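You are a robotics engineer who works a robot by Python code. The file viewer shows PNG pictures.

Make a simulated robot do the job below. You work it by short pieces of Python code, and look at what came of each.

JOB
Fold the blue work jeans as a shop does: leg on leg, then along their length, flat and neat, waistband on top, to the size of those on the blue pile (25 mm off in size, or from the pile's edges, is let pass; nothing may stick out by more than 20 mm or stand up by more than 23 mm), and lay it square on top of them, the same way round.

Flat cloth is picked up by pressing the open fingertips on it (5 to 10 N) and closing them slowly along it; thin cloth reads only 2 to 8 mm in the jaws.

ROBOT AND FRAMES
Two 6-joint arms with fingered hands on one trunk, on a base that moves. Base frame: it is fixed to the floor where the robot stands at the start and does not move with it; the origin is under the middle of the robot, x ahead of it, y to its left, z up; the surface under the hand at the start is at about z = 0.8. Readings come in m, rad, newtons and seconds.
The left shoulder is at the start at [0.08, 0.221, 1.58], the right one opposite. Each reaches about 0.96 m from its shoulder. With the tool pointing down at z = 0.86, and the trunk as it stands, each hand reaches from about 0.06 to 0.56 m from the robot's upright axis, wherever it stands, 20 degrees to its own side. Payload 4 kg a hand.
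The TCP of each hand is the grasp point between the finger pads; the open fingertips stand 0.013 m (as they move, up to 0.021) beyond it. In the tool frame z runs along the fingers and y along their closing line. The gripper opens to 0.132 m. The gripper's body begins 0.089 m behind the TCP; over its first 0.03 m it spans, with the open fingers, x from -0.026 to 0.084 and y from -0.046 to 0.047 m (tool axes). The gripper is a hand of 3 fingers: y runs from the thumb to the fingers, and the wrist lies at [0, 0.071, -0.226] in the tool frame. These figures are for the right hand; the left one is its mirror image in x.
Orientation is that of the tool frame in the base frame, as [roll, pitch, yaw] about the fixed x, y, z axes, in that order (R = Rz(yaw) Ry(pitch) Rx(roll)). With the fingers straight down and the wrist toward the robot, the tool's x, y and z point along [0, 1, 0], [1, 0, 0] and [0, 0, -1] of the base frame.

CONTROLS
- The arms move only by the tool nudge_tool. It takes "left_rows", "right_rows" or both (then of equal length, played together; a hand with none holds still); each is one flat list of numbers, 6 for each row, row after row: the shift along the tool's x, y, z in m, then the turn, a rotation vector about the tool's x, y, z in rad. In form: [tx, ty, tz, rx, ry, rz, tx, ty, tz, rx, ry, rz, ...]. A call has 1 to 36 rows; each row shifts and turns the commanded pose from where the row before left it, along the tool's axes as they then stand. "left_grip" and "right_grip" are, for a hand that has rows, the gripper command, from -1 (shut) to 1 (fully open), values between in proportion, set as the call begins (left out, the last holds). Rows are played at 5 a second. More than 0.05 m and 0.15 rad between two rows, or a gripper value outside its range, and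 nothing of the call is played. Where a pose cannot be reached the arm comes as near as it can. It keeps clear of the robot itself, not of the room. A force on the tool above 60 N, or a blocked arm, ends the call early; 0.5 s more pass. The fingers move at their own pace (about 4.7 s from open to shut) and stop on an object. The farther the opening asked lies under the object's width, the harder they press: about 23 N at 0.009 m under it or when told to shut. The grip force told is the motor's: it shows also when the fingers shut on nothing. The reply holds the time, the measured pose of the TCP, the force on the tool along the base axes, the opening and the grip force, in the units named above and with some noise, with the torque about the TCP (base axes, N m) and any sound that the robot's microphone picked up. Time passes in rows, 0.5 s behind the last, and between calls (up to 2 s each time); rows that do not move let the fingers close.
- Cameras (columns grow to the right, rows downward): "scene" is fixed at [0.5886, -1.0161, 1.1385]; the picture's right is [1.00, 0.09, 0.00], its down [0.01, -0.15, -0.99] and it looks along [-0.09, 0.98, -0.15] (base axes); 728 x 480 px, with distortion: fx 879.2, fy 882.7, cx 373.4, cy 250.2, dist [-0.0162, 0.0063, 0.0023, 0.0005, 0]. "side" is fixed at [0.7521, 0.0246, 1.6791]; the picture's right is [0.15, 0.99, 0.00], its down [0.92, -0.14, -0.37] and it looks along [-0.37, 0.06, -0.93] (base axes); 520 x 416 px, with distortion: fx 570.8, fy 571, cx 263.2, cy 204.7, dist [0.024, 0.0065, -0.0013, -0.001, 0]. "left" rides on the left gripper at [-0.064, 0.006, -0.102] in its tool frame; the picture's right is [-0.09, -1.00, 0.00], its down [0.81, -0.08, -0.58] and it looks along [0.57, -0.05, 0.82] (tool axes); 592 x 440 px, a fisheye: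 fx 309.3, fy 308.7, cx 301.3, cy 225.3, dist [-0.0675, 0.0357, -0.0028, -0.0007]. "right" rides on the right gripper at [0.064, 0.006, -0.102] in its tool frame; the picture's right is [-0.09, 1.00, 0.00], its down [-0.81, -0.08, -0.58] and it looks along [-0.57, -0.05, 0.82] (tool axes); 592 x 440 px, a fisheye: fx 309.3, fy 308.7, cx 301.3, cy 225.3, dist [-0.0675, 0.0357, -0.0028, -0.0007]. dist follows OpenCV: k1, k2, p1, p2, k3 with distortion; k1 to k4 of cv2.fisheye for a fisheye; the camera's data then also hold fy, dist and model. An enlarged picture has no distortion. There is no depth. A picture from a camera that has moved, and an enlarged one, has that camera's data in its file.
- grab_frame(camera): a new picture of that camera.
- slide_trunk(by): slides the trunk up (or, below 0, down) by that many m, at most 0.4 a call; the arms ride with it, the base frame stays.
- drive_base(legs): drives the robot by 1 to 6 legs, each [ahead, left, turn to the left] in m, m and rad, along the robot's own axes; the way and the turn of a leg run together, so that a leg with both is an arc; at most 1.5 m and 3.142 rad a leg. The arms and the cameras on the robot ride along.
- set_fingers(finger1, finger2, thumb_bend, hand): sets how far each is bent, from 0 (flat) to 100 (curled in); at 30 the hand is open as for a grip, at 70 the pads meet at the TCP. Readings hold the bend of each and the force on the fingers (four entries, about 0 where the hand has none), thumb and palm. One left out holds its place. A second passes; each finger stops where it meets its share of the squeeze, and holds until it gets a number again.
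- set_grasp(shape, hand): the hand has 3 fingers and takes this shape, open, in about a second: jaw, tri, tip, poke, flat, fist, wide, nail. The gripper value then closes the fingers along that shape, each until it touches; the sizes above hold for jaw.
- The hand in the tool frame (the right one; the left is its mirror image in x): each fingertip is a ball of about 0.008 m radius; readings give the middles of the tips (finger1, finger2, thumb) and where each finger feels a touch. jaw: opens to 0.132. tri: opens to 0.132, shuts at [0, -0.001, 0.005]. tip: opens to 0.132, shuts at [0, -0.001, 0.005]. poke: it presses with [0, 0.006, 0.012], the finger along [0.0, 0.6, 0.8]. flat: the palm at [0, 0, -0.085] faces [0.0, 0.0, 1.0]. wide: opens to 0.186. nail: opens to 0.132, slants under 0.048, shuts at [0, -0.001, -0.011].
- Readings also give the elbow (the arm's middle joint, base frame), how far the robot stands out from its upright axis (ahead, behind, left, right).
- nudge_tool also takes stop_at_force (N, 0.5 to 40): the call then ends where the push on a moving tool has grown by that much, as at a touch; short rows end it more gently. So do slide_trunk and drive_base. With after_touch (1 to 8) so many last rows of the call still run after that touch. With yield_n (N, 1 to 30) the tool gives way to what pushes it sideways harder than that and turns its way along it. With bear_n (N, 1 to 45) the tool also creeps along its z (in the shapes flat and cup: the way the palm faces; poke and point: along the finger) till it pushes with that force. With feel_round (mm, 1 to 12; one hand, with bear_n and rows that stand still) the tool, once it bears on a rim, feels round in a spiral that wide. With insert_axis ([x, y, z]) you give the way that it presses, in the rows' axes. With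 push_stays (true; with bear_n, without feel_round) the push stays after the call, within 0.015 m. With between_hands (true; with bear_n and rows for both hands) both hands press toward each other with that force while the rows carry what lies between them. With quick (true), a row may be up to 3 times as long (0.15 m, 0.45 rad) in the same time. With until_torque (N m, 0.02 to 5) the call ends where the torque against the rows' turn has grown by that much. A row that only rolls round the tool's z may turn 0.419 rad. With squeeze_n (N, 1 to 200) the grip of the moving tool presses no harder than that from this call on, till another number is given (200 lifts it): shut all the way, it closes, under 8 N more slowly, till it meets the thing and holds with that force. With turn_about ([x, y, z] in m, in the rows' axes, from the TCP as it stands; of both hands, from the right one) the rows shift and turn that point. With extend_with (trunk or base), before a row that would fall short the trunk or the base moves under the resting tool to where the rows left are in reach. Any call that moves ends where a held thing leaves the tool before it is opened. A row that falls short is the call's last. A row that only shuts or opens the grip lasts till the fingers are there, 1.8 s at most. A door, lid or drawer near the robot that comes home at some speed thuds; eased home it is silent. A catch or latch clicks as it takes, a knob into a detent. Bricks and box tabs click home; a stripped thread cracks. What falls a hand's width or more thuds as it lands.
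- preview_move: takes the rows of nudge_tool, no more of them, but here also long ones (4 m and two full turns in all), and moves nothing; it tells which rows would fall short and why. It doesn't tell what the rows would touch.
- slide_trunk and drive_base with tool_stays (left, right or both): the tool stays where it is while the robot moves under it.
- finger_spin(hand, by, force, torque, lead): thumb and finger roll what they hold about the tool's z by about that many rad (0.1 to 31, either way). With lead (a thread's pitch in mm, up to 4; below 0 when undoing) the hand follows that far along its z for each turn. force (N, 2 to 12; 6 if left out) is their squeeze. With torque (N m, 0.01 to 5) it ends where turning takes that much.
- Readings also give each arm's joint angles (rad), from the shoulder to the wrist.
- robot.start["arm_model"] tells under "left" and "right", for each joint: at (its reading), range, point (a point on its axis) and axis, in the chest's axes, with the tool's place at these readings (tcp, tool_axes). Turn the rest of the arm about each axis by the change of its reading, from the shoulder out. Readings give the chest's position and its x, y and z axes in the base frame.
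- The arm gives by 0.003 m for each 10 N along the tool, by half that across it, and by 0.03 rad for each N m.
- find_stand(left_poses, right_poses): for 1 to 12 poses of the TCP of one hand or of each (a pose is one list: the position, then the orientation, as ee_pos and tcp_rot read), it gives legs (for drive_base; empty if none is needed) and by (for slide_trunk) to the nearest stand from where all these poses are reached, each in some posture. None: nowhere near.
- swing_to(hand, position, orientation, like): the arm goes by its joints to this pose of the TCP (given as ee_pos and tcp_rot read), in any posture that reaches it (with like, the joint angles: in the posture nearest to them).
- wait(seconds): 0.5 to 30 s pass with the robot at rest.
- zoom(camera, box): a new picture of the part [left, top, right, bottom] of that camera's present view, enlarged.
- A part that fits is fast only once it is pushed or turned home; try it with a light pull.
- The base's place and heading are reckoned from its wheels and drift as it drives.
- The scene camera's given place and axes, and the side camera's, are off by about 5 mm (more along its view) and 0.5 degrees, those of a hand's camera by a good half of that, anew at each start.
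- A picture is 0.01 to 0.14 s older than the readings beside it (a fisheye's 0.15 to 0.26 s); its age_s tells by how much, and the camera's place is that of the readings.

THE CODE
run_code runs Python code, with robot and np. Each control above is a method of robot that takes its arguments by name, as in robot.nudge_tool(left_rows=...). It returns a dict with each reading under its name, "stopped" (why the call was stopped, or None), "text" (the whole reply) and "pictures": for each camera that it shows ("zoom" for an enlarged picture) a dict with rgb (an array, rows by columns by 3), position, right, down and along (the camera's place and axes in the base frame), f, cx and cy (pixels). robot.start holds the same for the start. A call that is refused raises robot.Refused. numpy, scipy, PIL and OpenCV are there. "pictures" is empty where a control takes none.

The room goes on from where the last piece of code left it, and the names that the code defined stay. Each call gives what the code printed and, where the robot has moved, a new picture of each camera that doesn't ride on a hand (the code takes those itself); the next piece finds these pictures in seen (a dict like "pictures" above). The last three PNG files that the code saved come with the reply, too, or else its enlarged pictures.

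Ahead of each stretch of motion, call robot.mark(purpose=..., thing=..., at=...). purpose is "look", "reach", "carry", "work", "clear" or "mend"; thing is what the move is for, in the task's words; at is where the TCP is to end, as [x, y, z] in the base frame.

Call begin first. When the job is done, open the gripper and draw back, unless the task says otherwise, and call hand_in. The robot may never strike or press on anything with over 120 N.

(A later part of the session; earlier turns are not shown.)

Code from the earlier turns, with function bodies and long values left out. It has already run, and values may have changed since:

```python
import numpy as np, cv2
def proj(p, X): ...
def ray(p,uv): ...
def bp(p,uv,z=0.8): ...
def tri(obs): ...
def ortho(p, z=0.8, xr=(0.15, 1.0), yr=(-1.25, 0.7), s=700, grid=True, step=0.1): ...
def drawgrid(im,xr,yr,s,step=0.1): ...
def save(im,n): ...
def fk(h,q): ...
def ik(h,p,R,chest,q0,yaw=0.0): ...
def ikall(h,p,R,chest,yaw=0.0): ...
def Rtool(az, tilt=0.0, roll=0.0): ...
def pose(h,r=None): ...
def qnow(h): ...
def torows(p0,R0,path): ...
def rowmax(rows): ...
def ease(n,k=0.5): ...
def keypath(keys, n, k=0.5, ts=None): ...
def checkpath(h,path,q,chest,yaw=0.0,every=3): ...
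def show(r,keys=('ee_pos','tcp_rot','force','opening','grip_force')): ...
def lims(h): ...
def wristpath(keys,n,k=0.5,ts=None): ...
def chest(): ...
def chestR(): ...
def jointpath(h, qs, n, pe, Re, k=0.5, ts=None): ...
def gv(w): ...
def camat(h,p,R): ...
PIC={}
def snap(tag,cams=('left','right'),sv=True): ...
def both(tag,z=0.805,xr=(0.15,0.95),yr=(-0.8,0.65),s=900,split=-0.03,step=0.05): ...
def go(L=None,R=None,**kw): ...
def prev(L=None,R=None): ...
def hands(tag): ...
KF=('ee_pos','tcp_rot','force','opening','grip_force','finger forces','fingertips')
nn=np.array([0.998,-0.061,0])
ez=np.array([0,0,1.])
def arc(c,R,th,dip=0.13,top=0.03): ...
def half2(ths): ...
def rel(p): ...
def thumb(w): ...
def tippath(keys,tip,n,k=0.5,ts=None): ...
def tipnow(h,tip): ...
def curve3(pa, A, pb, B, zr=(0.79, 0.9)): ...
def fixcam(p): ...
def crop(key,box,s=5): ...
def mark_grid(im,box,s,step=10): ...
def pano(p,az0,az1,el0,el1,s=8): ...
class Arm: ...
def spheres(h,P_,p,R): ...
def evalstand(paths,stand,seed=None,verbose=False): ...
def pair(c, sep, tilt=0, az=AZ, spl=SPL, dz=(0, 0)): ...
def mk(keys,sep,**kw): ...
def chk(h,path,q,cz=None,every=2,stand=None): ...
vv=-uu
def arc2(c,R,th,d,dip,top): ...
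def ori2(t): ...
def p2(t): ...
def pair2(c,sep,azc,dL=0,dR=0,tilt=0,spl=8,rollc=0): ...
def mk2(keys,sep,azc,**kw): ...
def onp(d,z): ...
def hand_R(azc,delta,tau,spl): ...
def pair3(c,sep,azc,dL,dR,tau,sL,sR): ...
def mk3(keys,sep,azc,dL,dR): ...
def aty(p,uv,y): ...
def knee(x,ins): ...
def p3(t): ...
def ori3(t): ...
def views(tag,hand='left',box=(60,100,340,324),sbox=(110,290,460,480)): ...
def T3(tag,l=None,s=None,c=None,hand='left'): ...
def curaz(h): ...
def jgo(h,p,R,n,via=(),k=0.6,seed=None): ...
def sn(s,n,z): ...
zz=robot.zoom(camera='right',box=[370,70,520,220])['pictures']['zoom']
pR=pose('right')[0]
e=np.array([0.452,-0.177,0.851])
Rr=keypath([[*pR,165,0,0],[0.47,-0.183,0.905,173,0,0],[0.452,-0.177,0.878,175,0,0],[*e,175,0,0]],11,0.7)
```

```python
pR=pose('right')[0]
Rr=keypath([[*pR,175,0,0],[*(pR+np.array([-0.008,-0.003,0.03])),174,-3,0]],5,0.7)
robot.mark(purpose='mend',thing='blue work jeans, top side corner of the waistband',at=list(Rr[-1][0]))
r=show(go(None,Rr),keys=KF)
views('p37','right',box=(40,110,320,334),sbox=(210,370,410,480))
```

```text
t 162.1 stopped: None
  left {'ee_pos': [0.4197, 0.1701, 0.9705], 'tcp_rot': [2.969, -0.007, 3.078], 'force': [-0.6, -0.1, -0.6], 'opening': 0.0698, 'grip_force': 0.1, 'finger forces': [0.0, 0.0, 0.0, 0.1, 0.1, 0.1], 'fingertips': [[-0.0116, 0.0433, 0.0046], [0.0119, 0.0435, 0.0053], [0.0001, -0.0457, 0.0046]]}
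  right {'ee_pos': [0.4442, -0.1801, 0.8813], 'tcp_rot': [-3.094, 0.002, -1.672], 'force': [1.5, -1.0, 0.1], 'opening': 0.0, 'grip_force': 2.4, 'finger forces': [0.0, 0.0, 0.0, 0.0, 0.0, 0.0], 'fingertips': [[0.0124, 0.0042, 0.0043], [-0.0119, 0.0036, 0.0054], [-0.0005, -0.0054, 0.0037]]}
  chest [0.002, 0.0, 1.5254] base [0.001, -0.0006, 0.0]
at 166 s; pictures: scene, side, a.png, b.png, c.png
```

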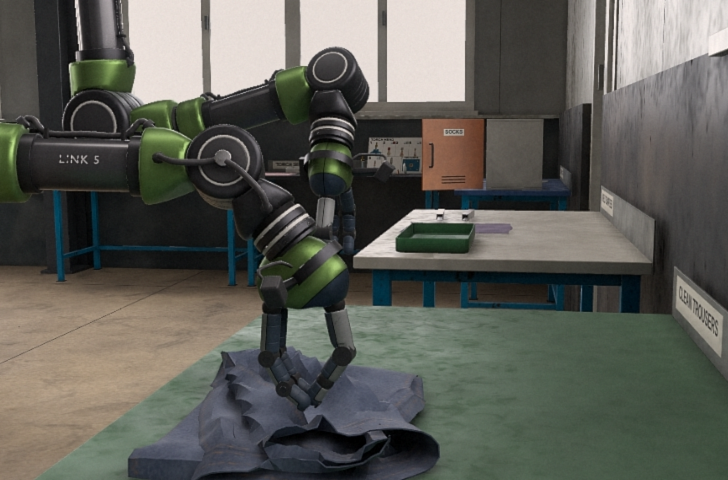

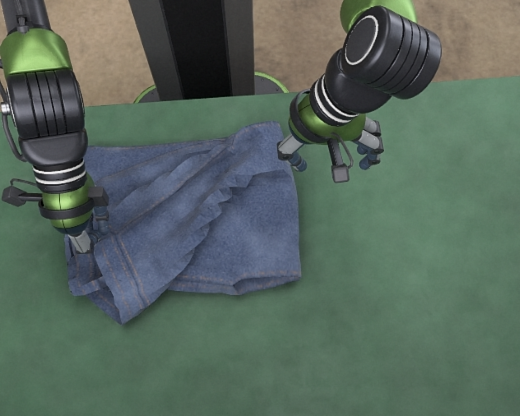

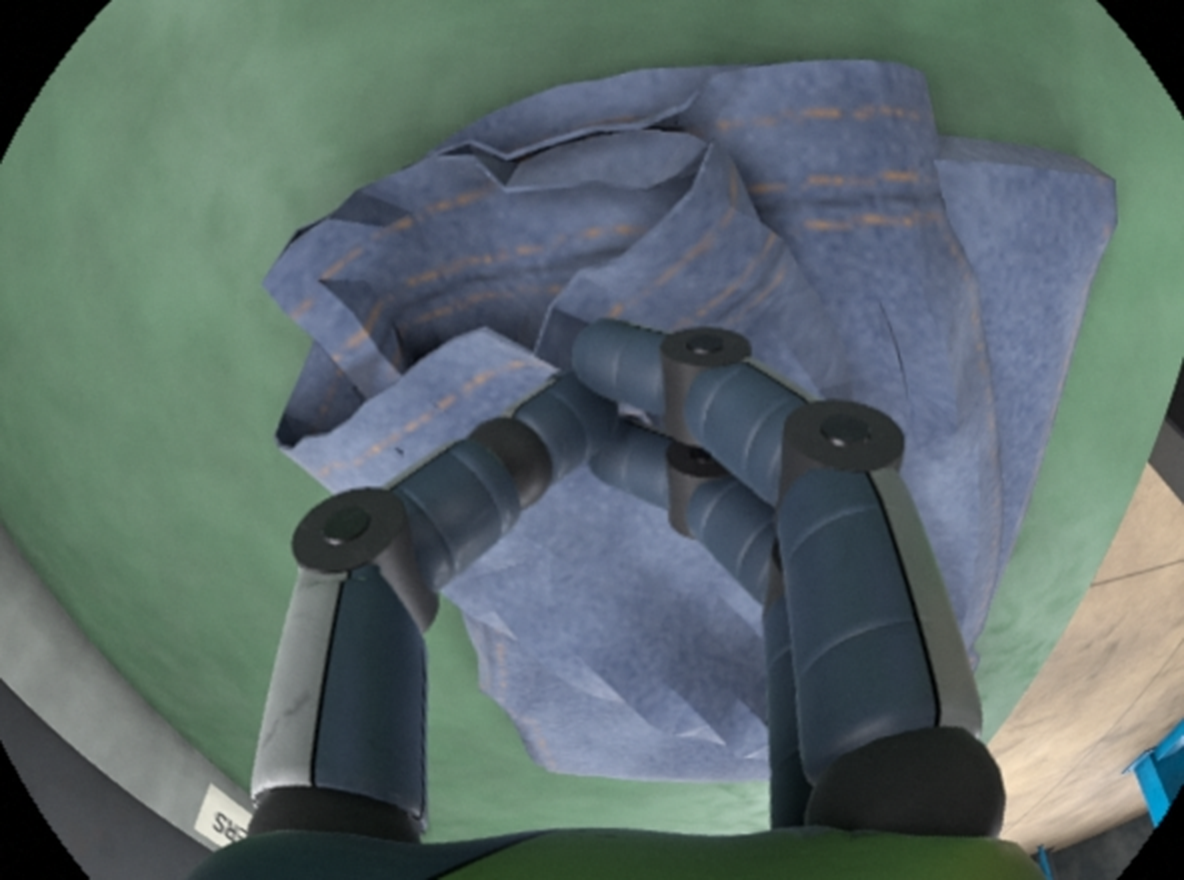

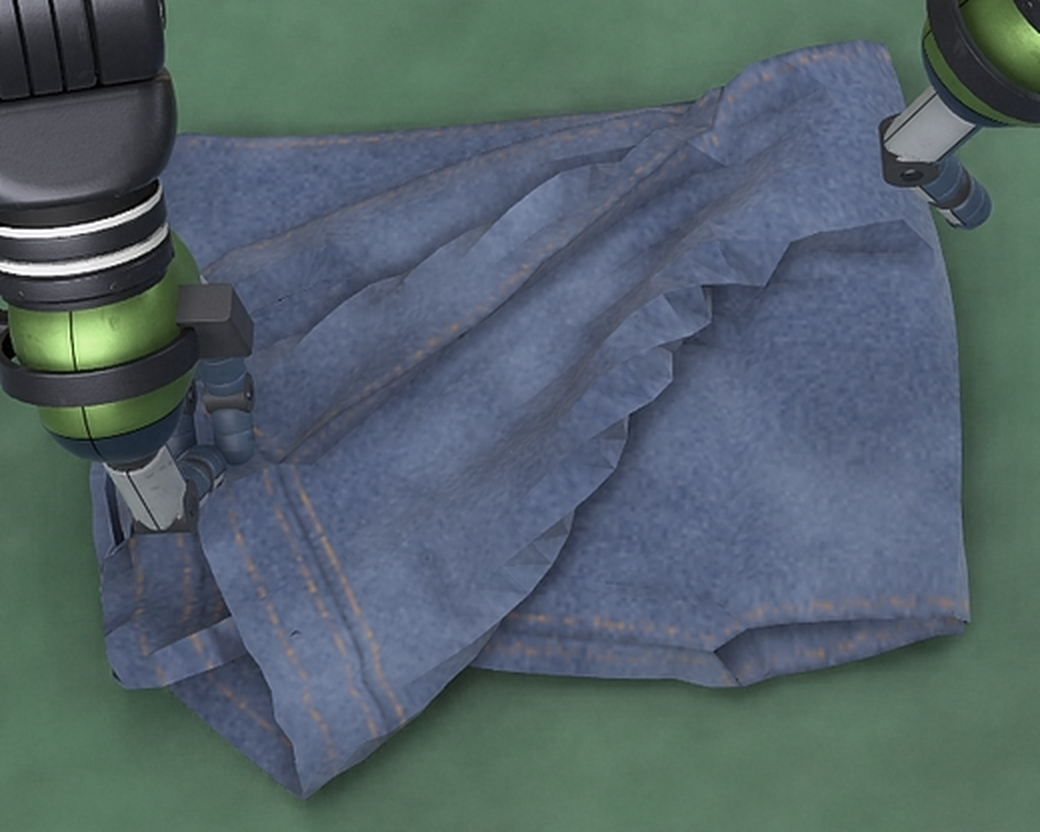

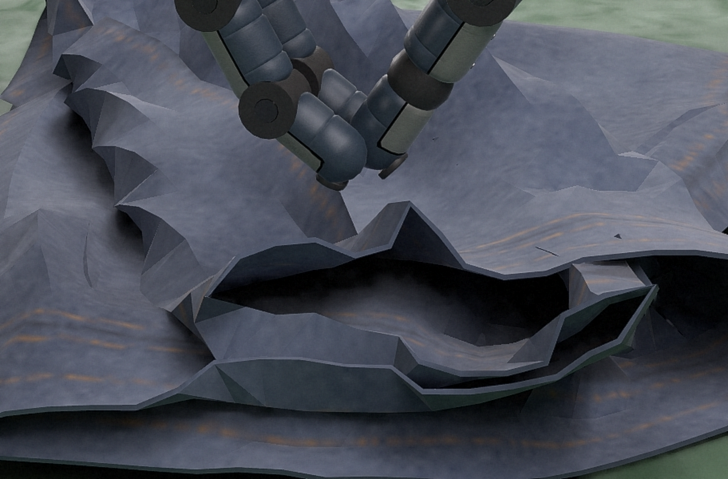

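```python
cz=PIC['p37','cz']
for nm,uv,y in [('peak',(405,203),-0.187),('gap floor',(405,300),-0.187),('front band top',(330,313),-0.215),('front band 2',(300,362),-0.235),('roof L',(357,255),-0.197),('roof R',(463,267),-0.19)]: print(nm,aty(cz,uv,y)[0])
W=0.04; T=thumb(W); AG=108
d=np.array([np.cos(np.radians(AG)),np.sin(np.radians(AG)),0])
pk=np.array([0.457,-0.186,0])
t0=tipnow('right',thumb(0.0))
pre=pk-d*0.016+ez*0.853
pR=pose('right')[0]
Rp=Rtool(AG,48,0); ppre=pre-Rp@T
Rr=keypath([[*pR,174,-3,0],[*(ppre-d*0.008+ez*0.03),AG+22,34,0],[*ppre,AG,48,0]],16,0.6,ts=[0,2,3])
chk('right',Rr,qnow('right'),every=5)
if prev(None,Rr):
    robot.mark(purpose='mend',thing='blue work jeans, top side corner of the waistband',at=list(ppre))
    r=show(go(None,Rr,right_grip=gv(W)),keys=KF)
    views('p38','right',box=(40,110,320,334),sbox=(210,370,410,480))
```

```text
peak [ 0.456 -0.187  0.862]
gap floor [ 0.456 -0.187  0.835]
front band top [ 0.441 -0.215  0.841]
front band 2 [ 0.436 -0.235  0.835]
roof L [ 0.445 -0.197  0.851]
roof R [ 0.473 -0.19   0.846]
  r 0 [ 0.446 -0.182  0.885] [-0.169 -0.214  1.77  -0.261 -0.884 -2.738] err 0.000 elb [ 0.035 -0.228  1.151] wr [ 0.371 -0.171  1.109]
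  r 5 [ 0.455 -0.191  0.904] [-0.082 -0.009  1.659 -0.22  -1.317 -2.55 ] err 0.000 elb [ 0.111 -0.218  1.15 ] wr [ 0.454 -0.19   1.141]
  r 10 [ 0.459 -0.193  0.905] [ 0.089  0.135  1.45  -0.035 -1.56  -2.271] err 0.000 elb [ 0.165 -0.229  1.159] wr [ 0.506 -0.259  1.128]
  r 15 [ 0.457 -0.186  0.878] [ 0.188  0.14   1.308  0.122 -1.518 -2.083] err 0.000 elb [ 0.165 -0.238  1.16 ] wr [ 0.494 -0.3    1.081]
right err 0.0002 margin 0.26 step 0.09
R (16, np.float64(0.0068), np.float64(0.123))
every row is in reach
t 172.1 stopped: None
  left {'ee_pos': [0.4197, 0.1699, 0.9705], 'tcp_rot': [2.969, -0.007, 3.078], 'force': [-0.6, 0.3, -0.5], 'opening': 0.0698, 'grip_force': 0.0, 'finger forces': [0.0, 0.1, 0.1, 0.0, 0.1, 0.1], 'fingertips': [[-0.0116, 0.0433, 0.0046], [0.0119, 0.0435, 0.0053], [0.0001, -0.0457, 0.0046]]}
  right {'ee_pos': [0.4569, -0.1865, 0.8775], 'tcp_rot': [2.304, 0.001, -2.829], 'force': [1.8, 2.0, 0.9], 'opening': 0.0384, 'grip_force': 0.0, 'finger forces': [0.0, 0.0, 0.1, 0.1, 0.1, 0.1], 'fingertips': [[0.0121, 0.0277, 0.0059], [-0.011, 0.0273, 0.0071], [-0.0006, -0.0281, 0.0039]]}
  chest [0.0029, -0.0004, 1.5254] base [0.001, -0.0006, 0.0]
at 172 s; pictures: scene, side, a.png, b.png, c.png
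```

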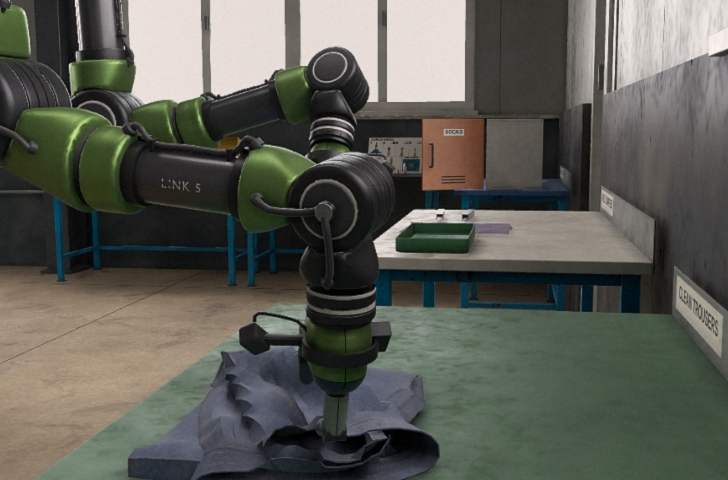

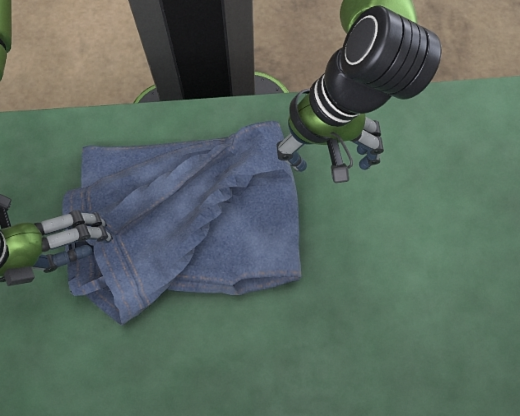

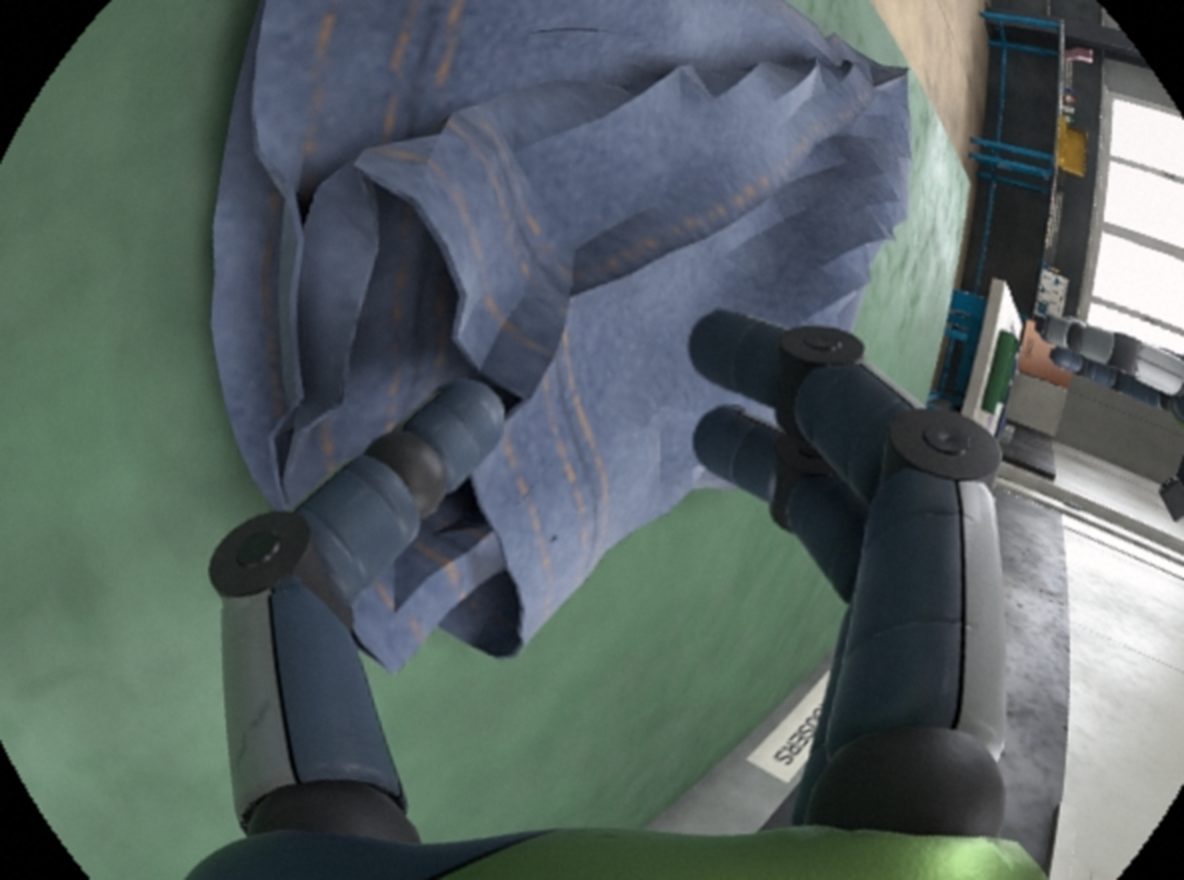

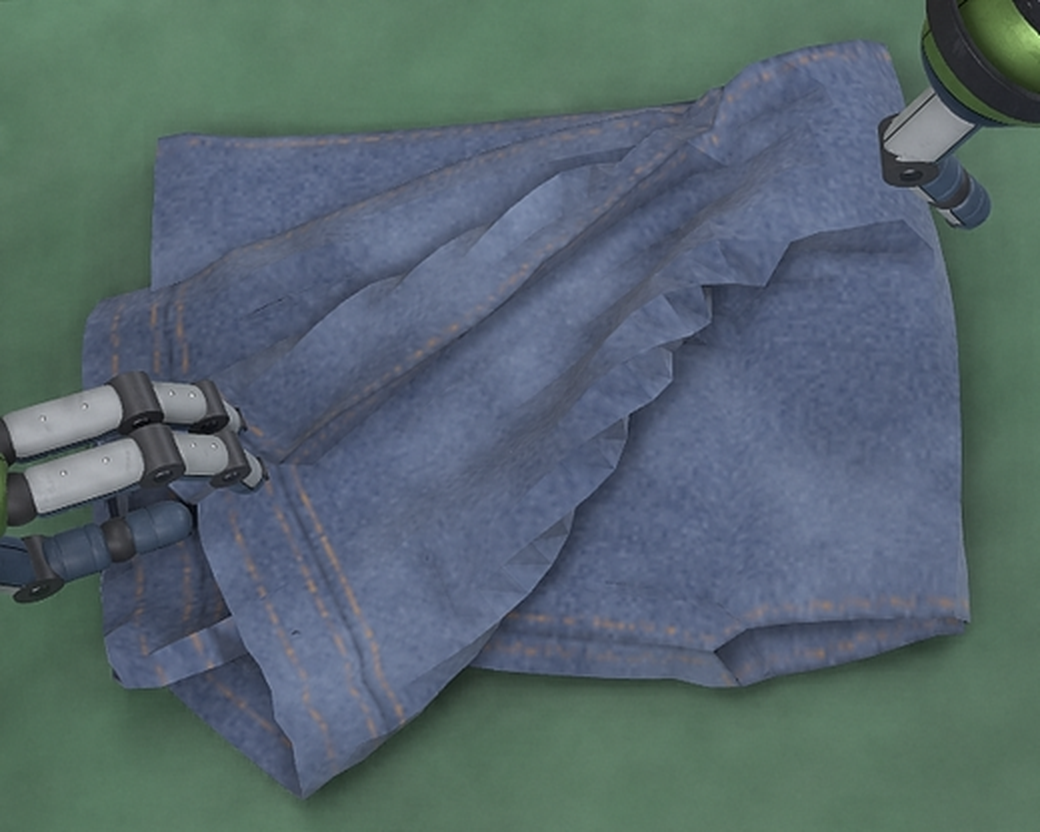

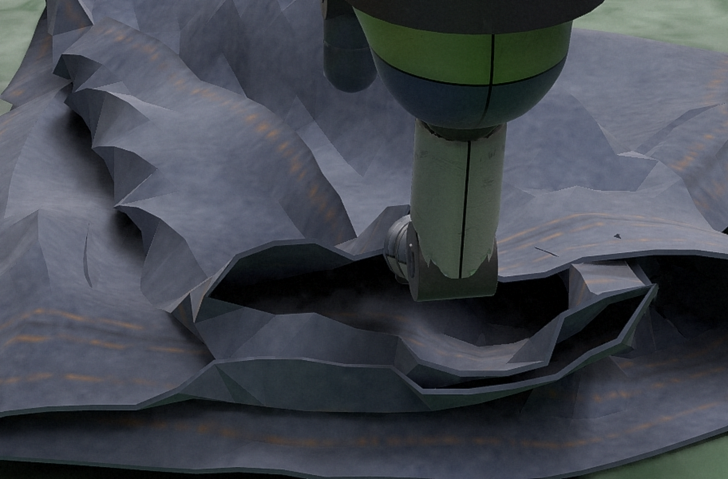

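```python
t0=tipnow('right',T)
Rr=tippath([[*t0,AG,48,0],[*(pk-d*0.010+ez*0.8455),AG,48,0],[*(pk+d*0.010+ez*0.846),AG,48,0],[*(pk+d*0.016+ez*0.858),AG,48,0]],T,9,0.3,ts=[0,1,2.4,3.4])
robot.mark(purpose='mend',thing='blue work jeans, top side corner of the waistband',at=list(Rr[-1][0]))
r=show(go(None,Rr),keys=('ee_pos','force'))
views('p39','right',box=(40,110,320,334),sbox=(210,370,410,480))
```

```text
t 174.4 stopped: None
  left {'ee_pos': [0.4197, 0.17, 0.9705], 'force': [-0.5, 0.0, -0.7]}
  right {'ee_pos': [0.4469, -0.1554, 0.8825], 'force': [1.4, 2.5, -1.1]}
  chest [0.0027, -0.0002, 1.5254] base [0.001, -0.0006, 0.0]
at 174 s; pictures: scene, side, a.png, b.png, c.png
```

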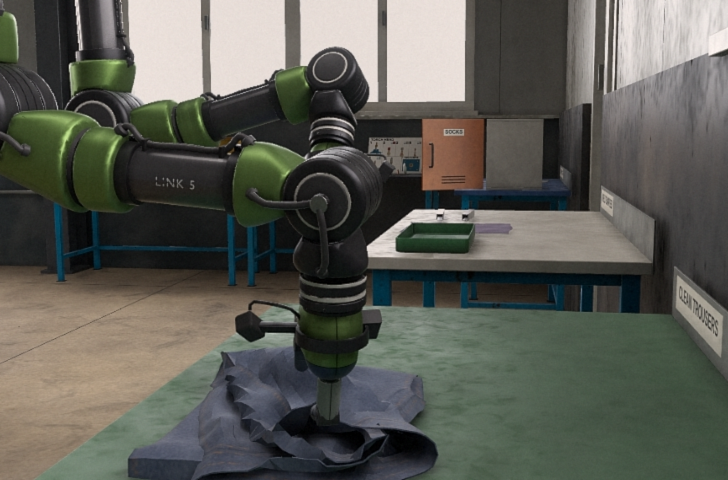

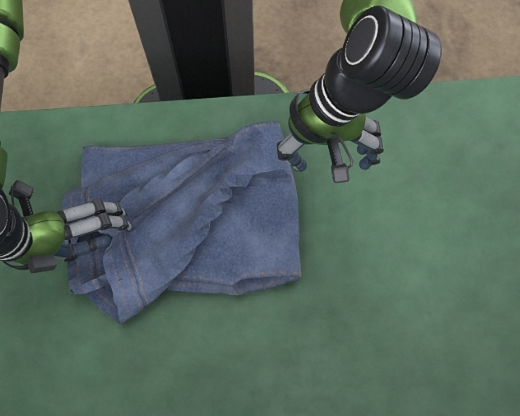

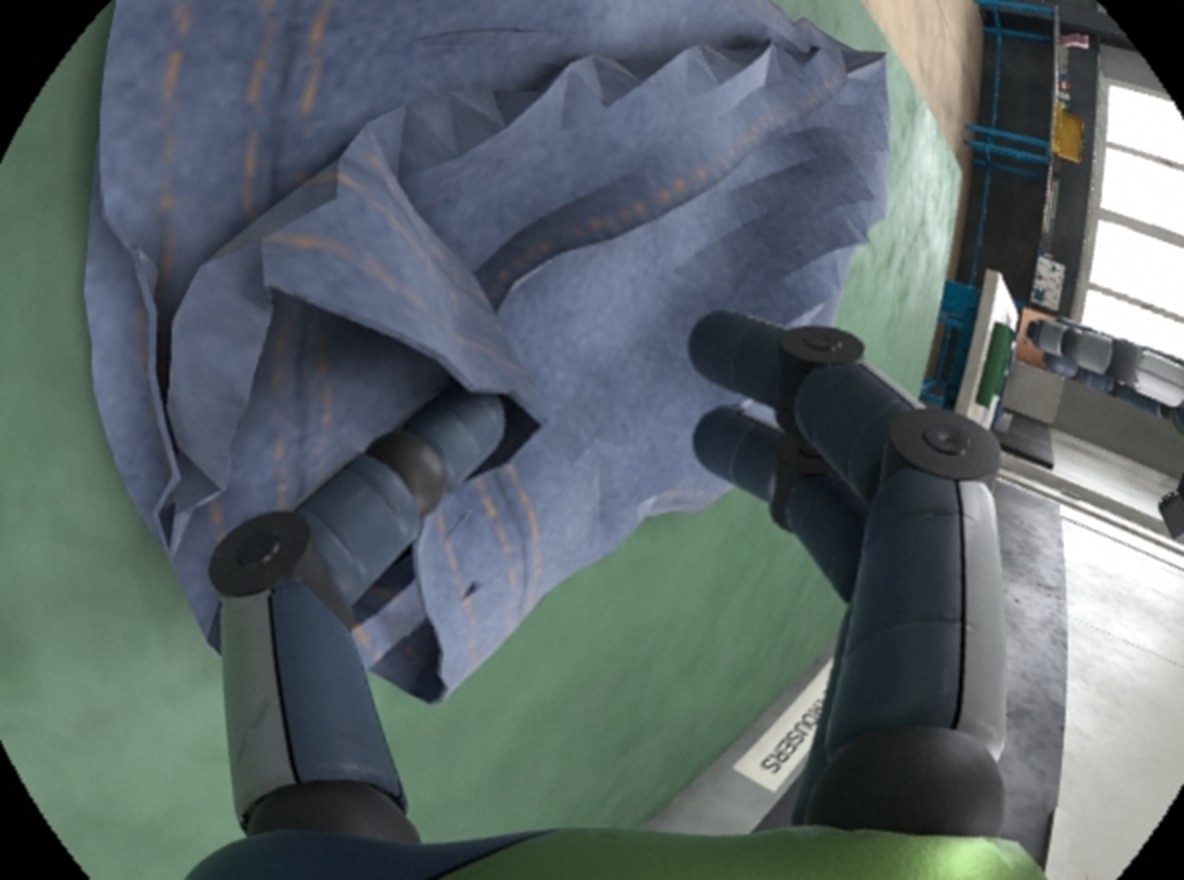

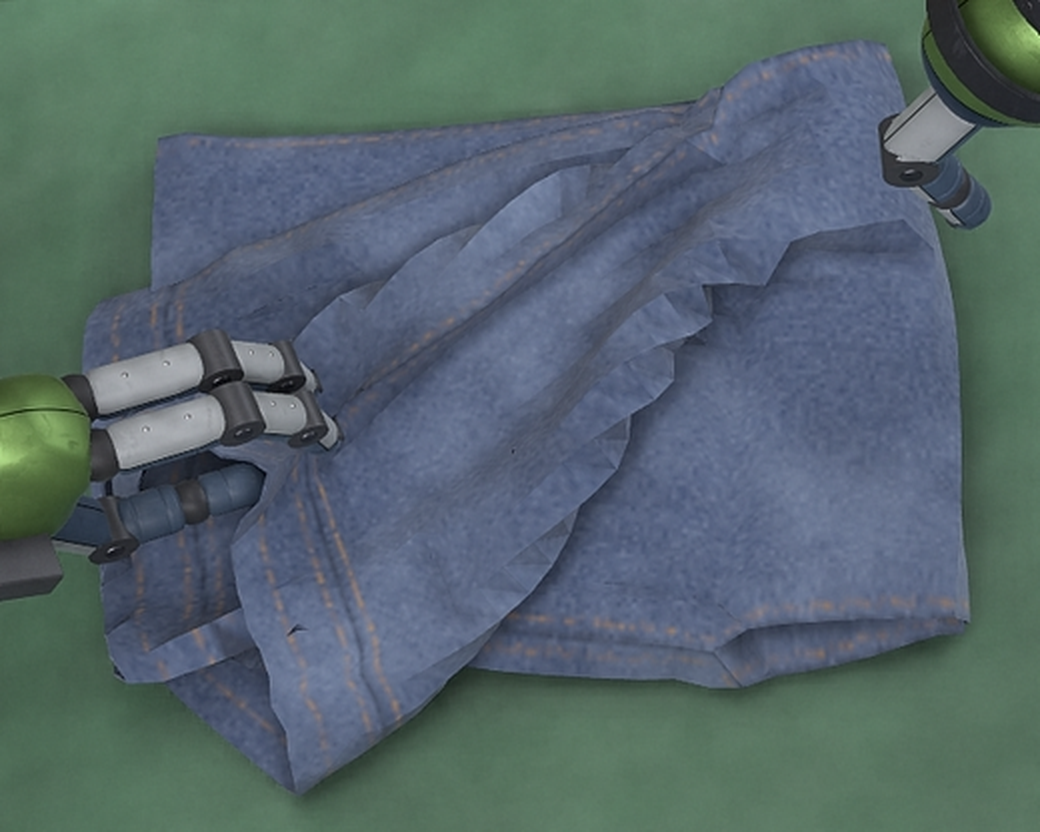

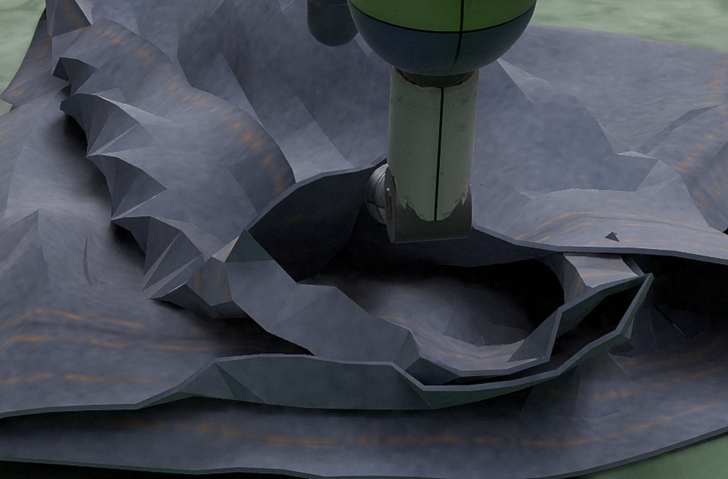

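```python
robot.mark(purpose='mend',thing='blue work jeans, top side corner of the waistband',at=[0.45,-0.167,0.868])
r=show(robot.nudge_tool(right_rows=[0,-0.0025,0.0004,0,0,0]*7+[0]*6*3,right_grip=-1,squeeze_n=14),keys=KF)
views('p40','right',box=(40,110,320,334),sbox=(210,370,410,480))
```

```text
t 176.5 stopped: None
  left {'ee_pos': [0.4196, 0.17, 0.9706], 'tcp_rot': [2.969, -0.007, 3.078], 'force': [-0.6, -0.1, -0.9], 'opening': 0.0698, 'grip_force': 0.1, 'finger forces': [0.0, 0.0, 0.1, 0.0, 0.0, 0.0], 'fingertips': [[-0.0116, 0.0433, 0.0046], [0.0119, 0.0435, 0.0053], [0.0001, -0.0457, 0.0046]]}
  right {'ee_pos': [0.4499, -0.1648, 0.8677], 'tcp_rot': [2.306, 0.002, -2.828], 'force': [1.9, 2.1, 0.3], 'opening': 0.0, 'grip_force': 13.7, 'finger forces': [0.0, 0.0, 0.0, 0.1, 0.0, 0.0], 'fingertips': [[0.0115, 0.0043, 0.0053], [-0.0122, 0.0018, 0.0063], [0.0, -0.0079, 0.0056]]}
  chest [0.0027, -0.0003, 1.5254] base [0.001, -0.0006, 0.0]
at 181 s; pictures: scene, side, a.png, b.png, c.png
```

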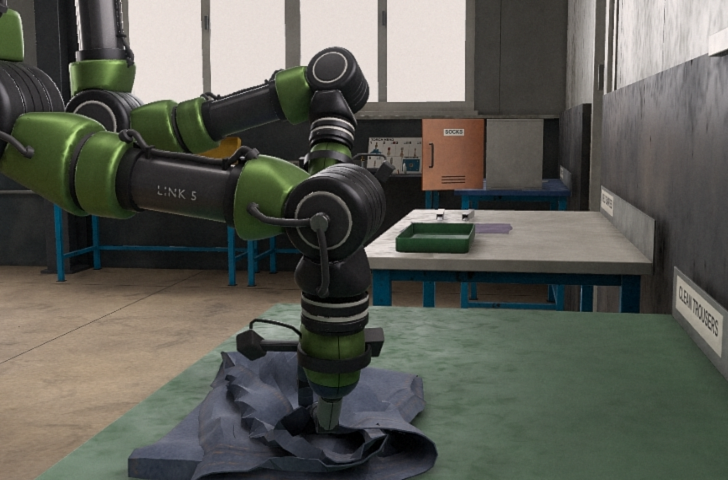

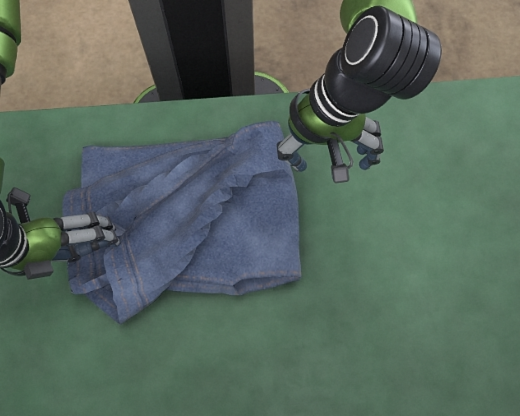

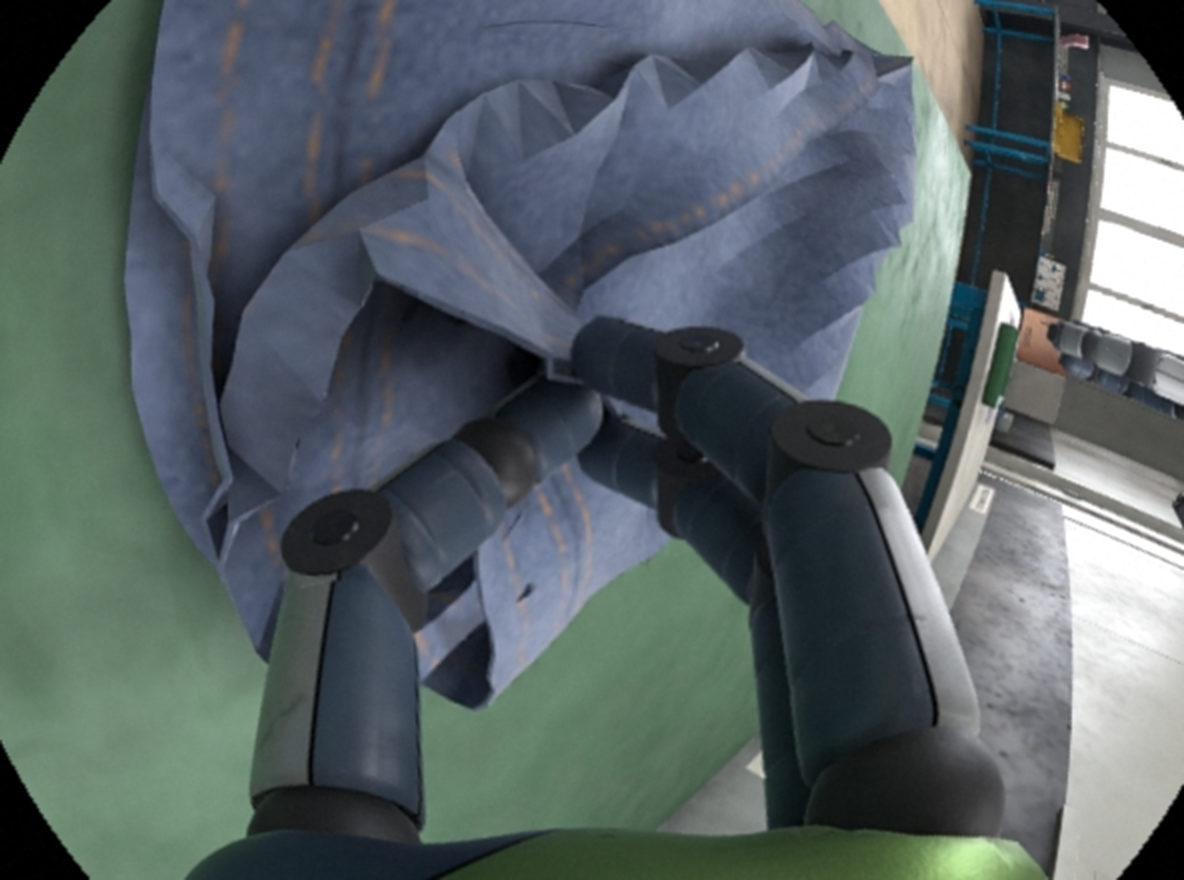

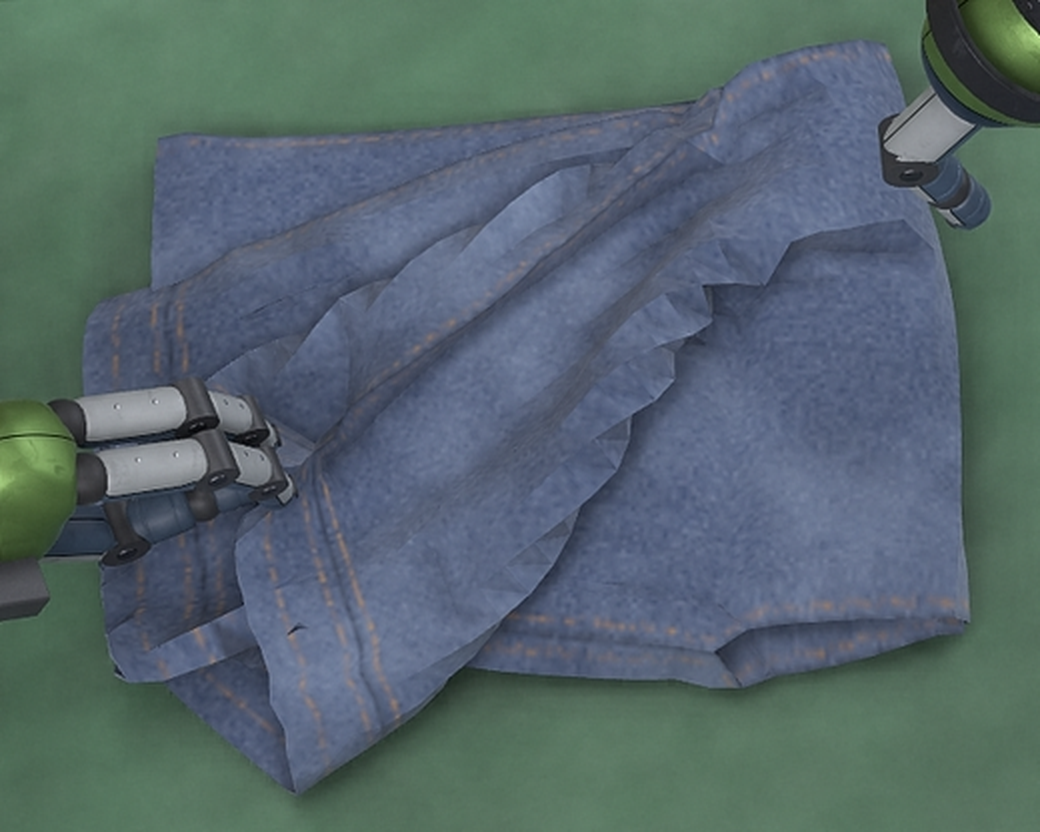

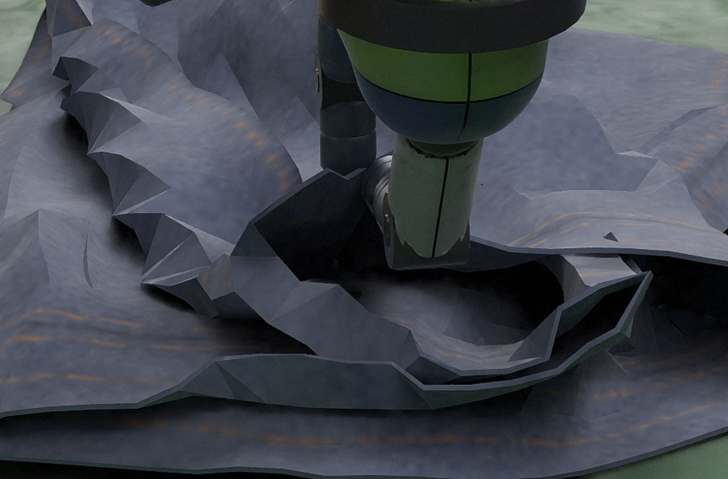

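```python
print(Rtool(118,45,-22))
pR=pose('right')[0]
Rr=keypath([[*pR,AG,48,0],[*sn(-0.160,0.42,0.888),113,47,-10],[*sn(-0.185,0.375,0.875),118,45,-20]],14,0.7)
chk('right',Rr,qnow('right'),every=0)
if prev(None,Rr):
    robot.mark(purpose='mend',thing='blue work jeans, top side corner of the waistband',at=list(Rr[-1][0]))
    r=show(go(None,Rr),keys=('ee_pos','force','grip_force'))
    views('p41','right',box=(40,110,320,334),sbox=(110,290,480,480))
```

```text
[[-0.943 -0.332  0.023]
 [-0.201  0.624  0.755]
 [-0.265  0.707 -0.656]]
right err 0.0002 margin 0.50 step 0.05
R (14, np.float64(0.0097), np.float64(0.026))
every row is in reach
t 187.0 stopped: None
  left {'ee_pos': [0.4197, 0.17, 0.9706], 'force': [-0.7, 0.4, -0.3], 'grip_force': 0.1}
  right {'ee_pos': [0.3636, -0.2071, 0.875], 'force': [2.7, 1.7, 0.1], 'grip_force': 14.2}
  chest [0.002, -0.0002, 1.5254] base [0.001, -0.0006, 0.0]
at 187 s; pictures: scene, side, a.png, b.png, c.png
```

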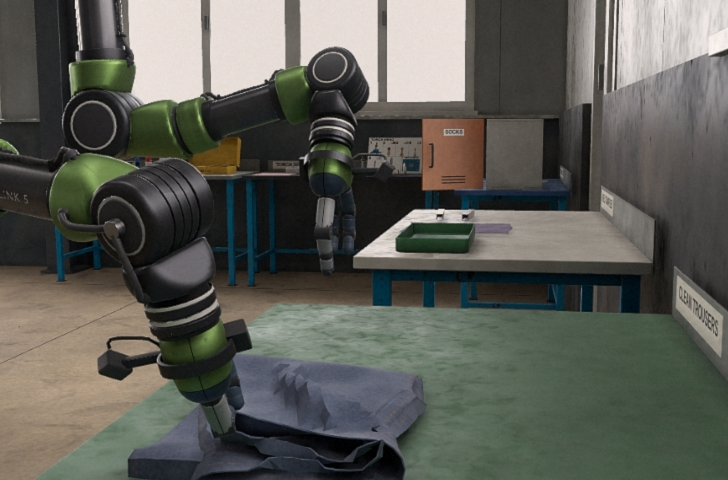

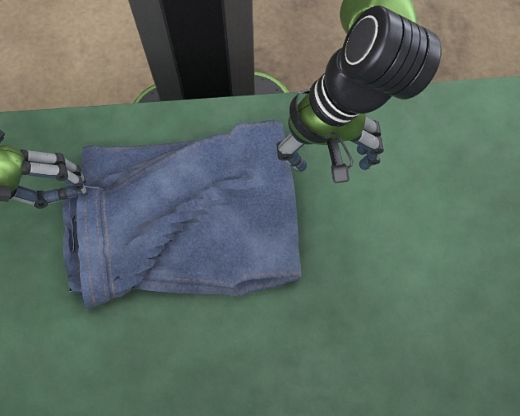

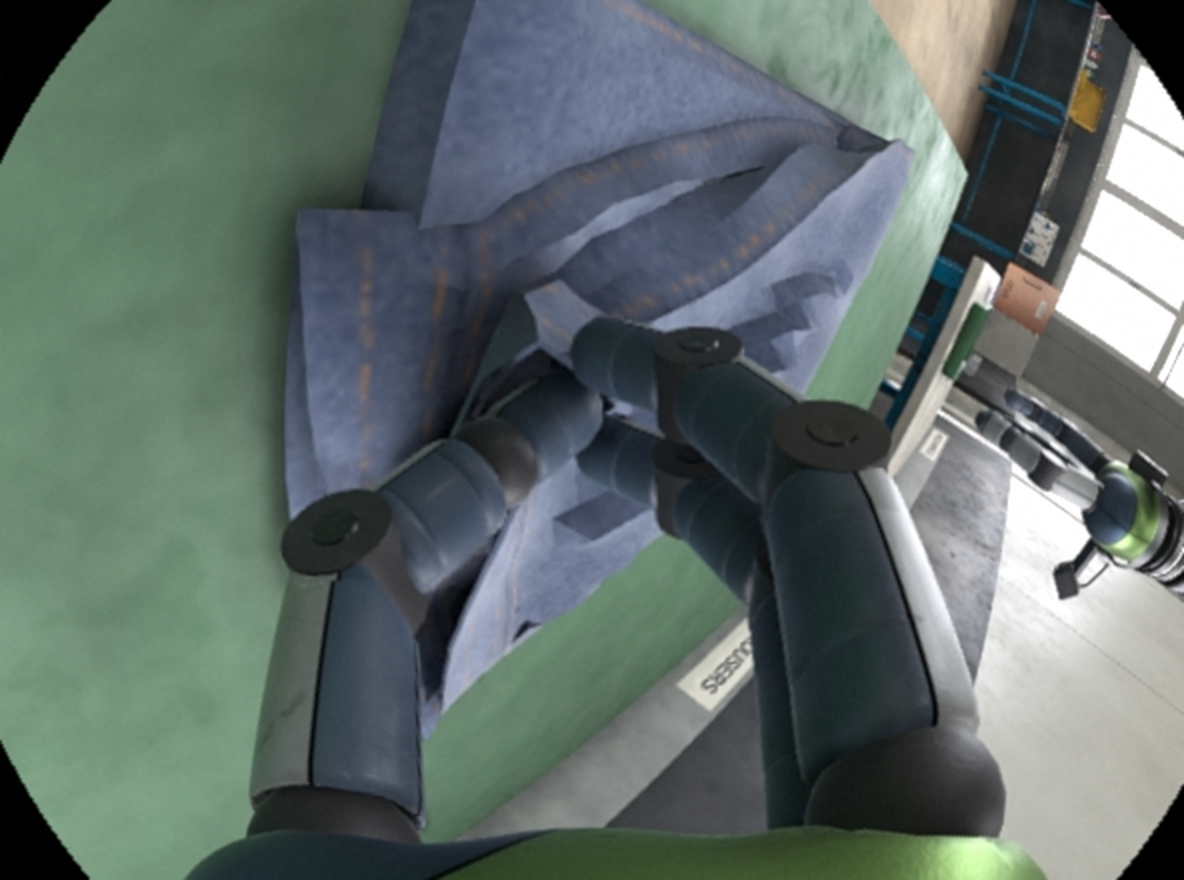

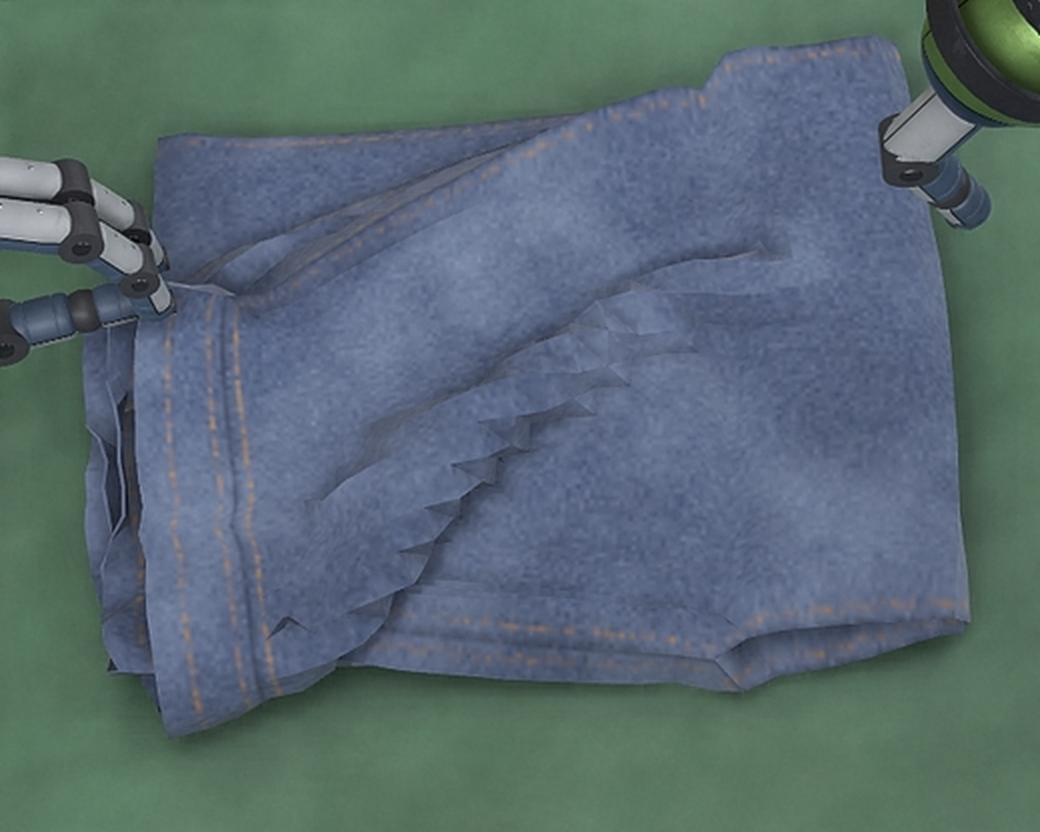

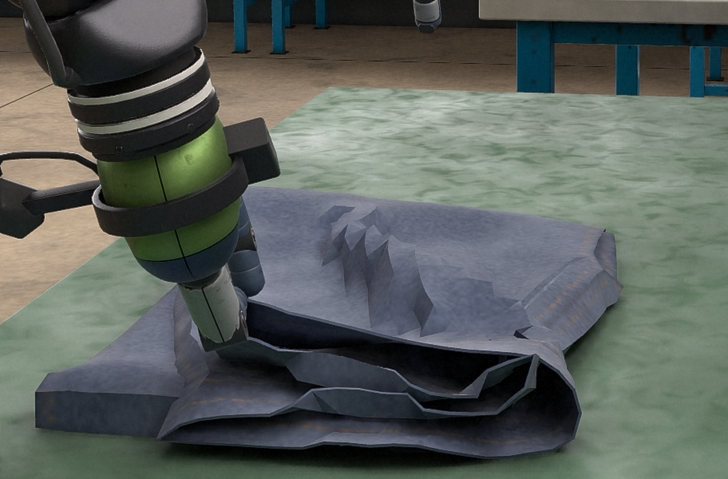

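```python
import inspect
print(pose('right'), pose('left'))
```

```text
(array([ 0.364, -0.207,  0.875]), array([[-0.946, -0.325, -0.013],
       [-0.225,  0.625,  0.747],
       [-0.235,  0.71 , -0.664]])) (array([0.42 , 0.17 , 0.971]), array([[-0.998,  0.064,  0.004],
       [ 0.064,  0.983,  0.172],
       [ 0.007,  0.172, -0.985]]))
at 187 s; pictures: none, as the robot has not moved
```

```python
views('w0','right')
print(PIC['w0','side'].keys())
```

```text
dict_keys(['position', 'right', 'down', 'along', 'f', 'cx', 'cy', 'fy', 'dist', 'model', 'age_s', 'rgb'])
at 187 s; pictures: a.png, b.png, c.png
```

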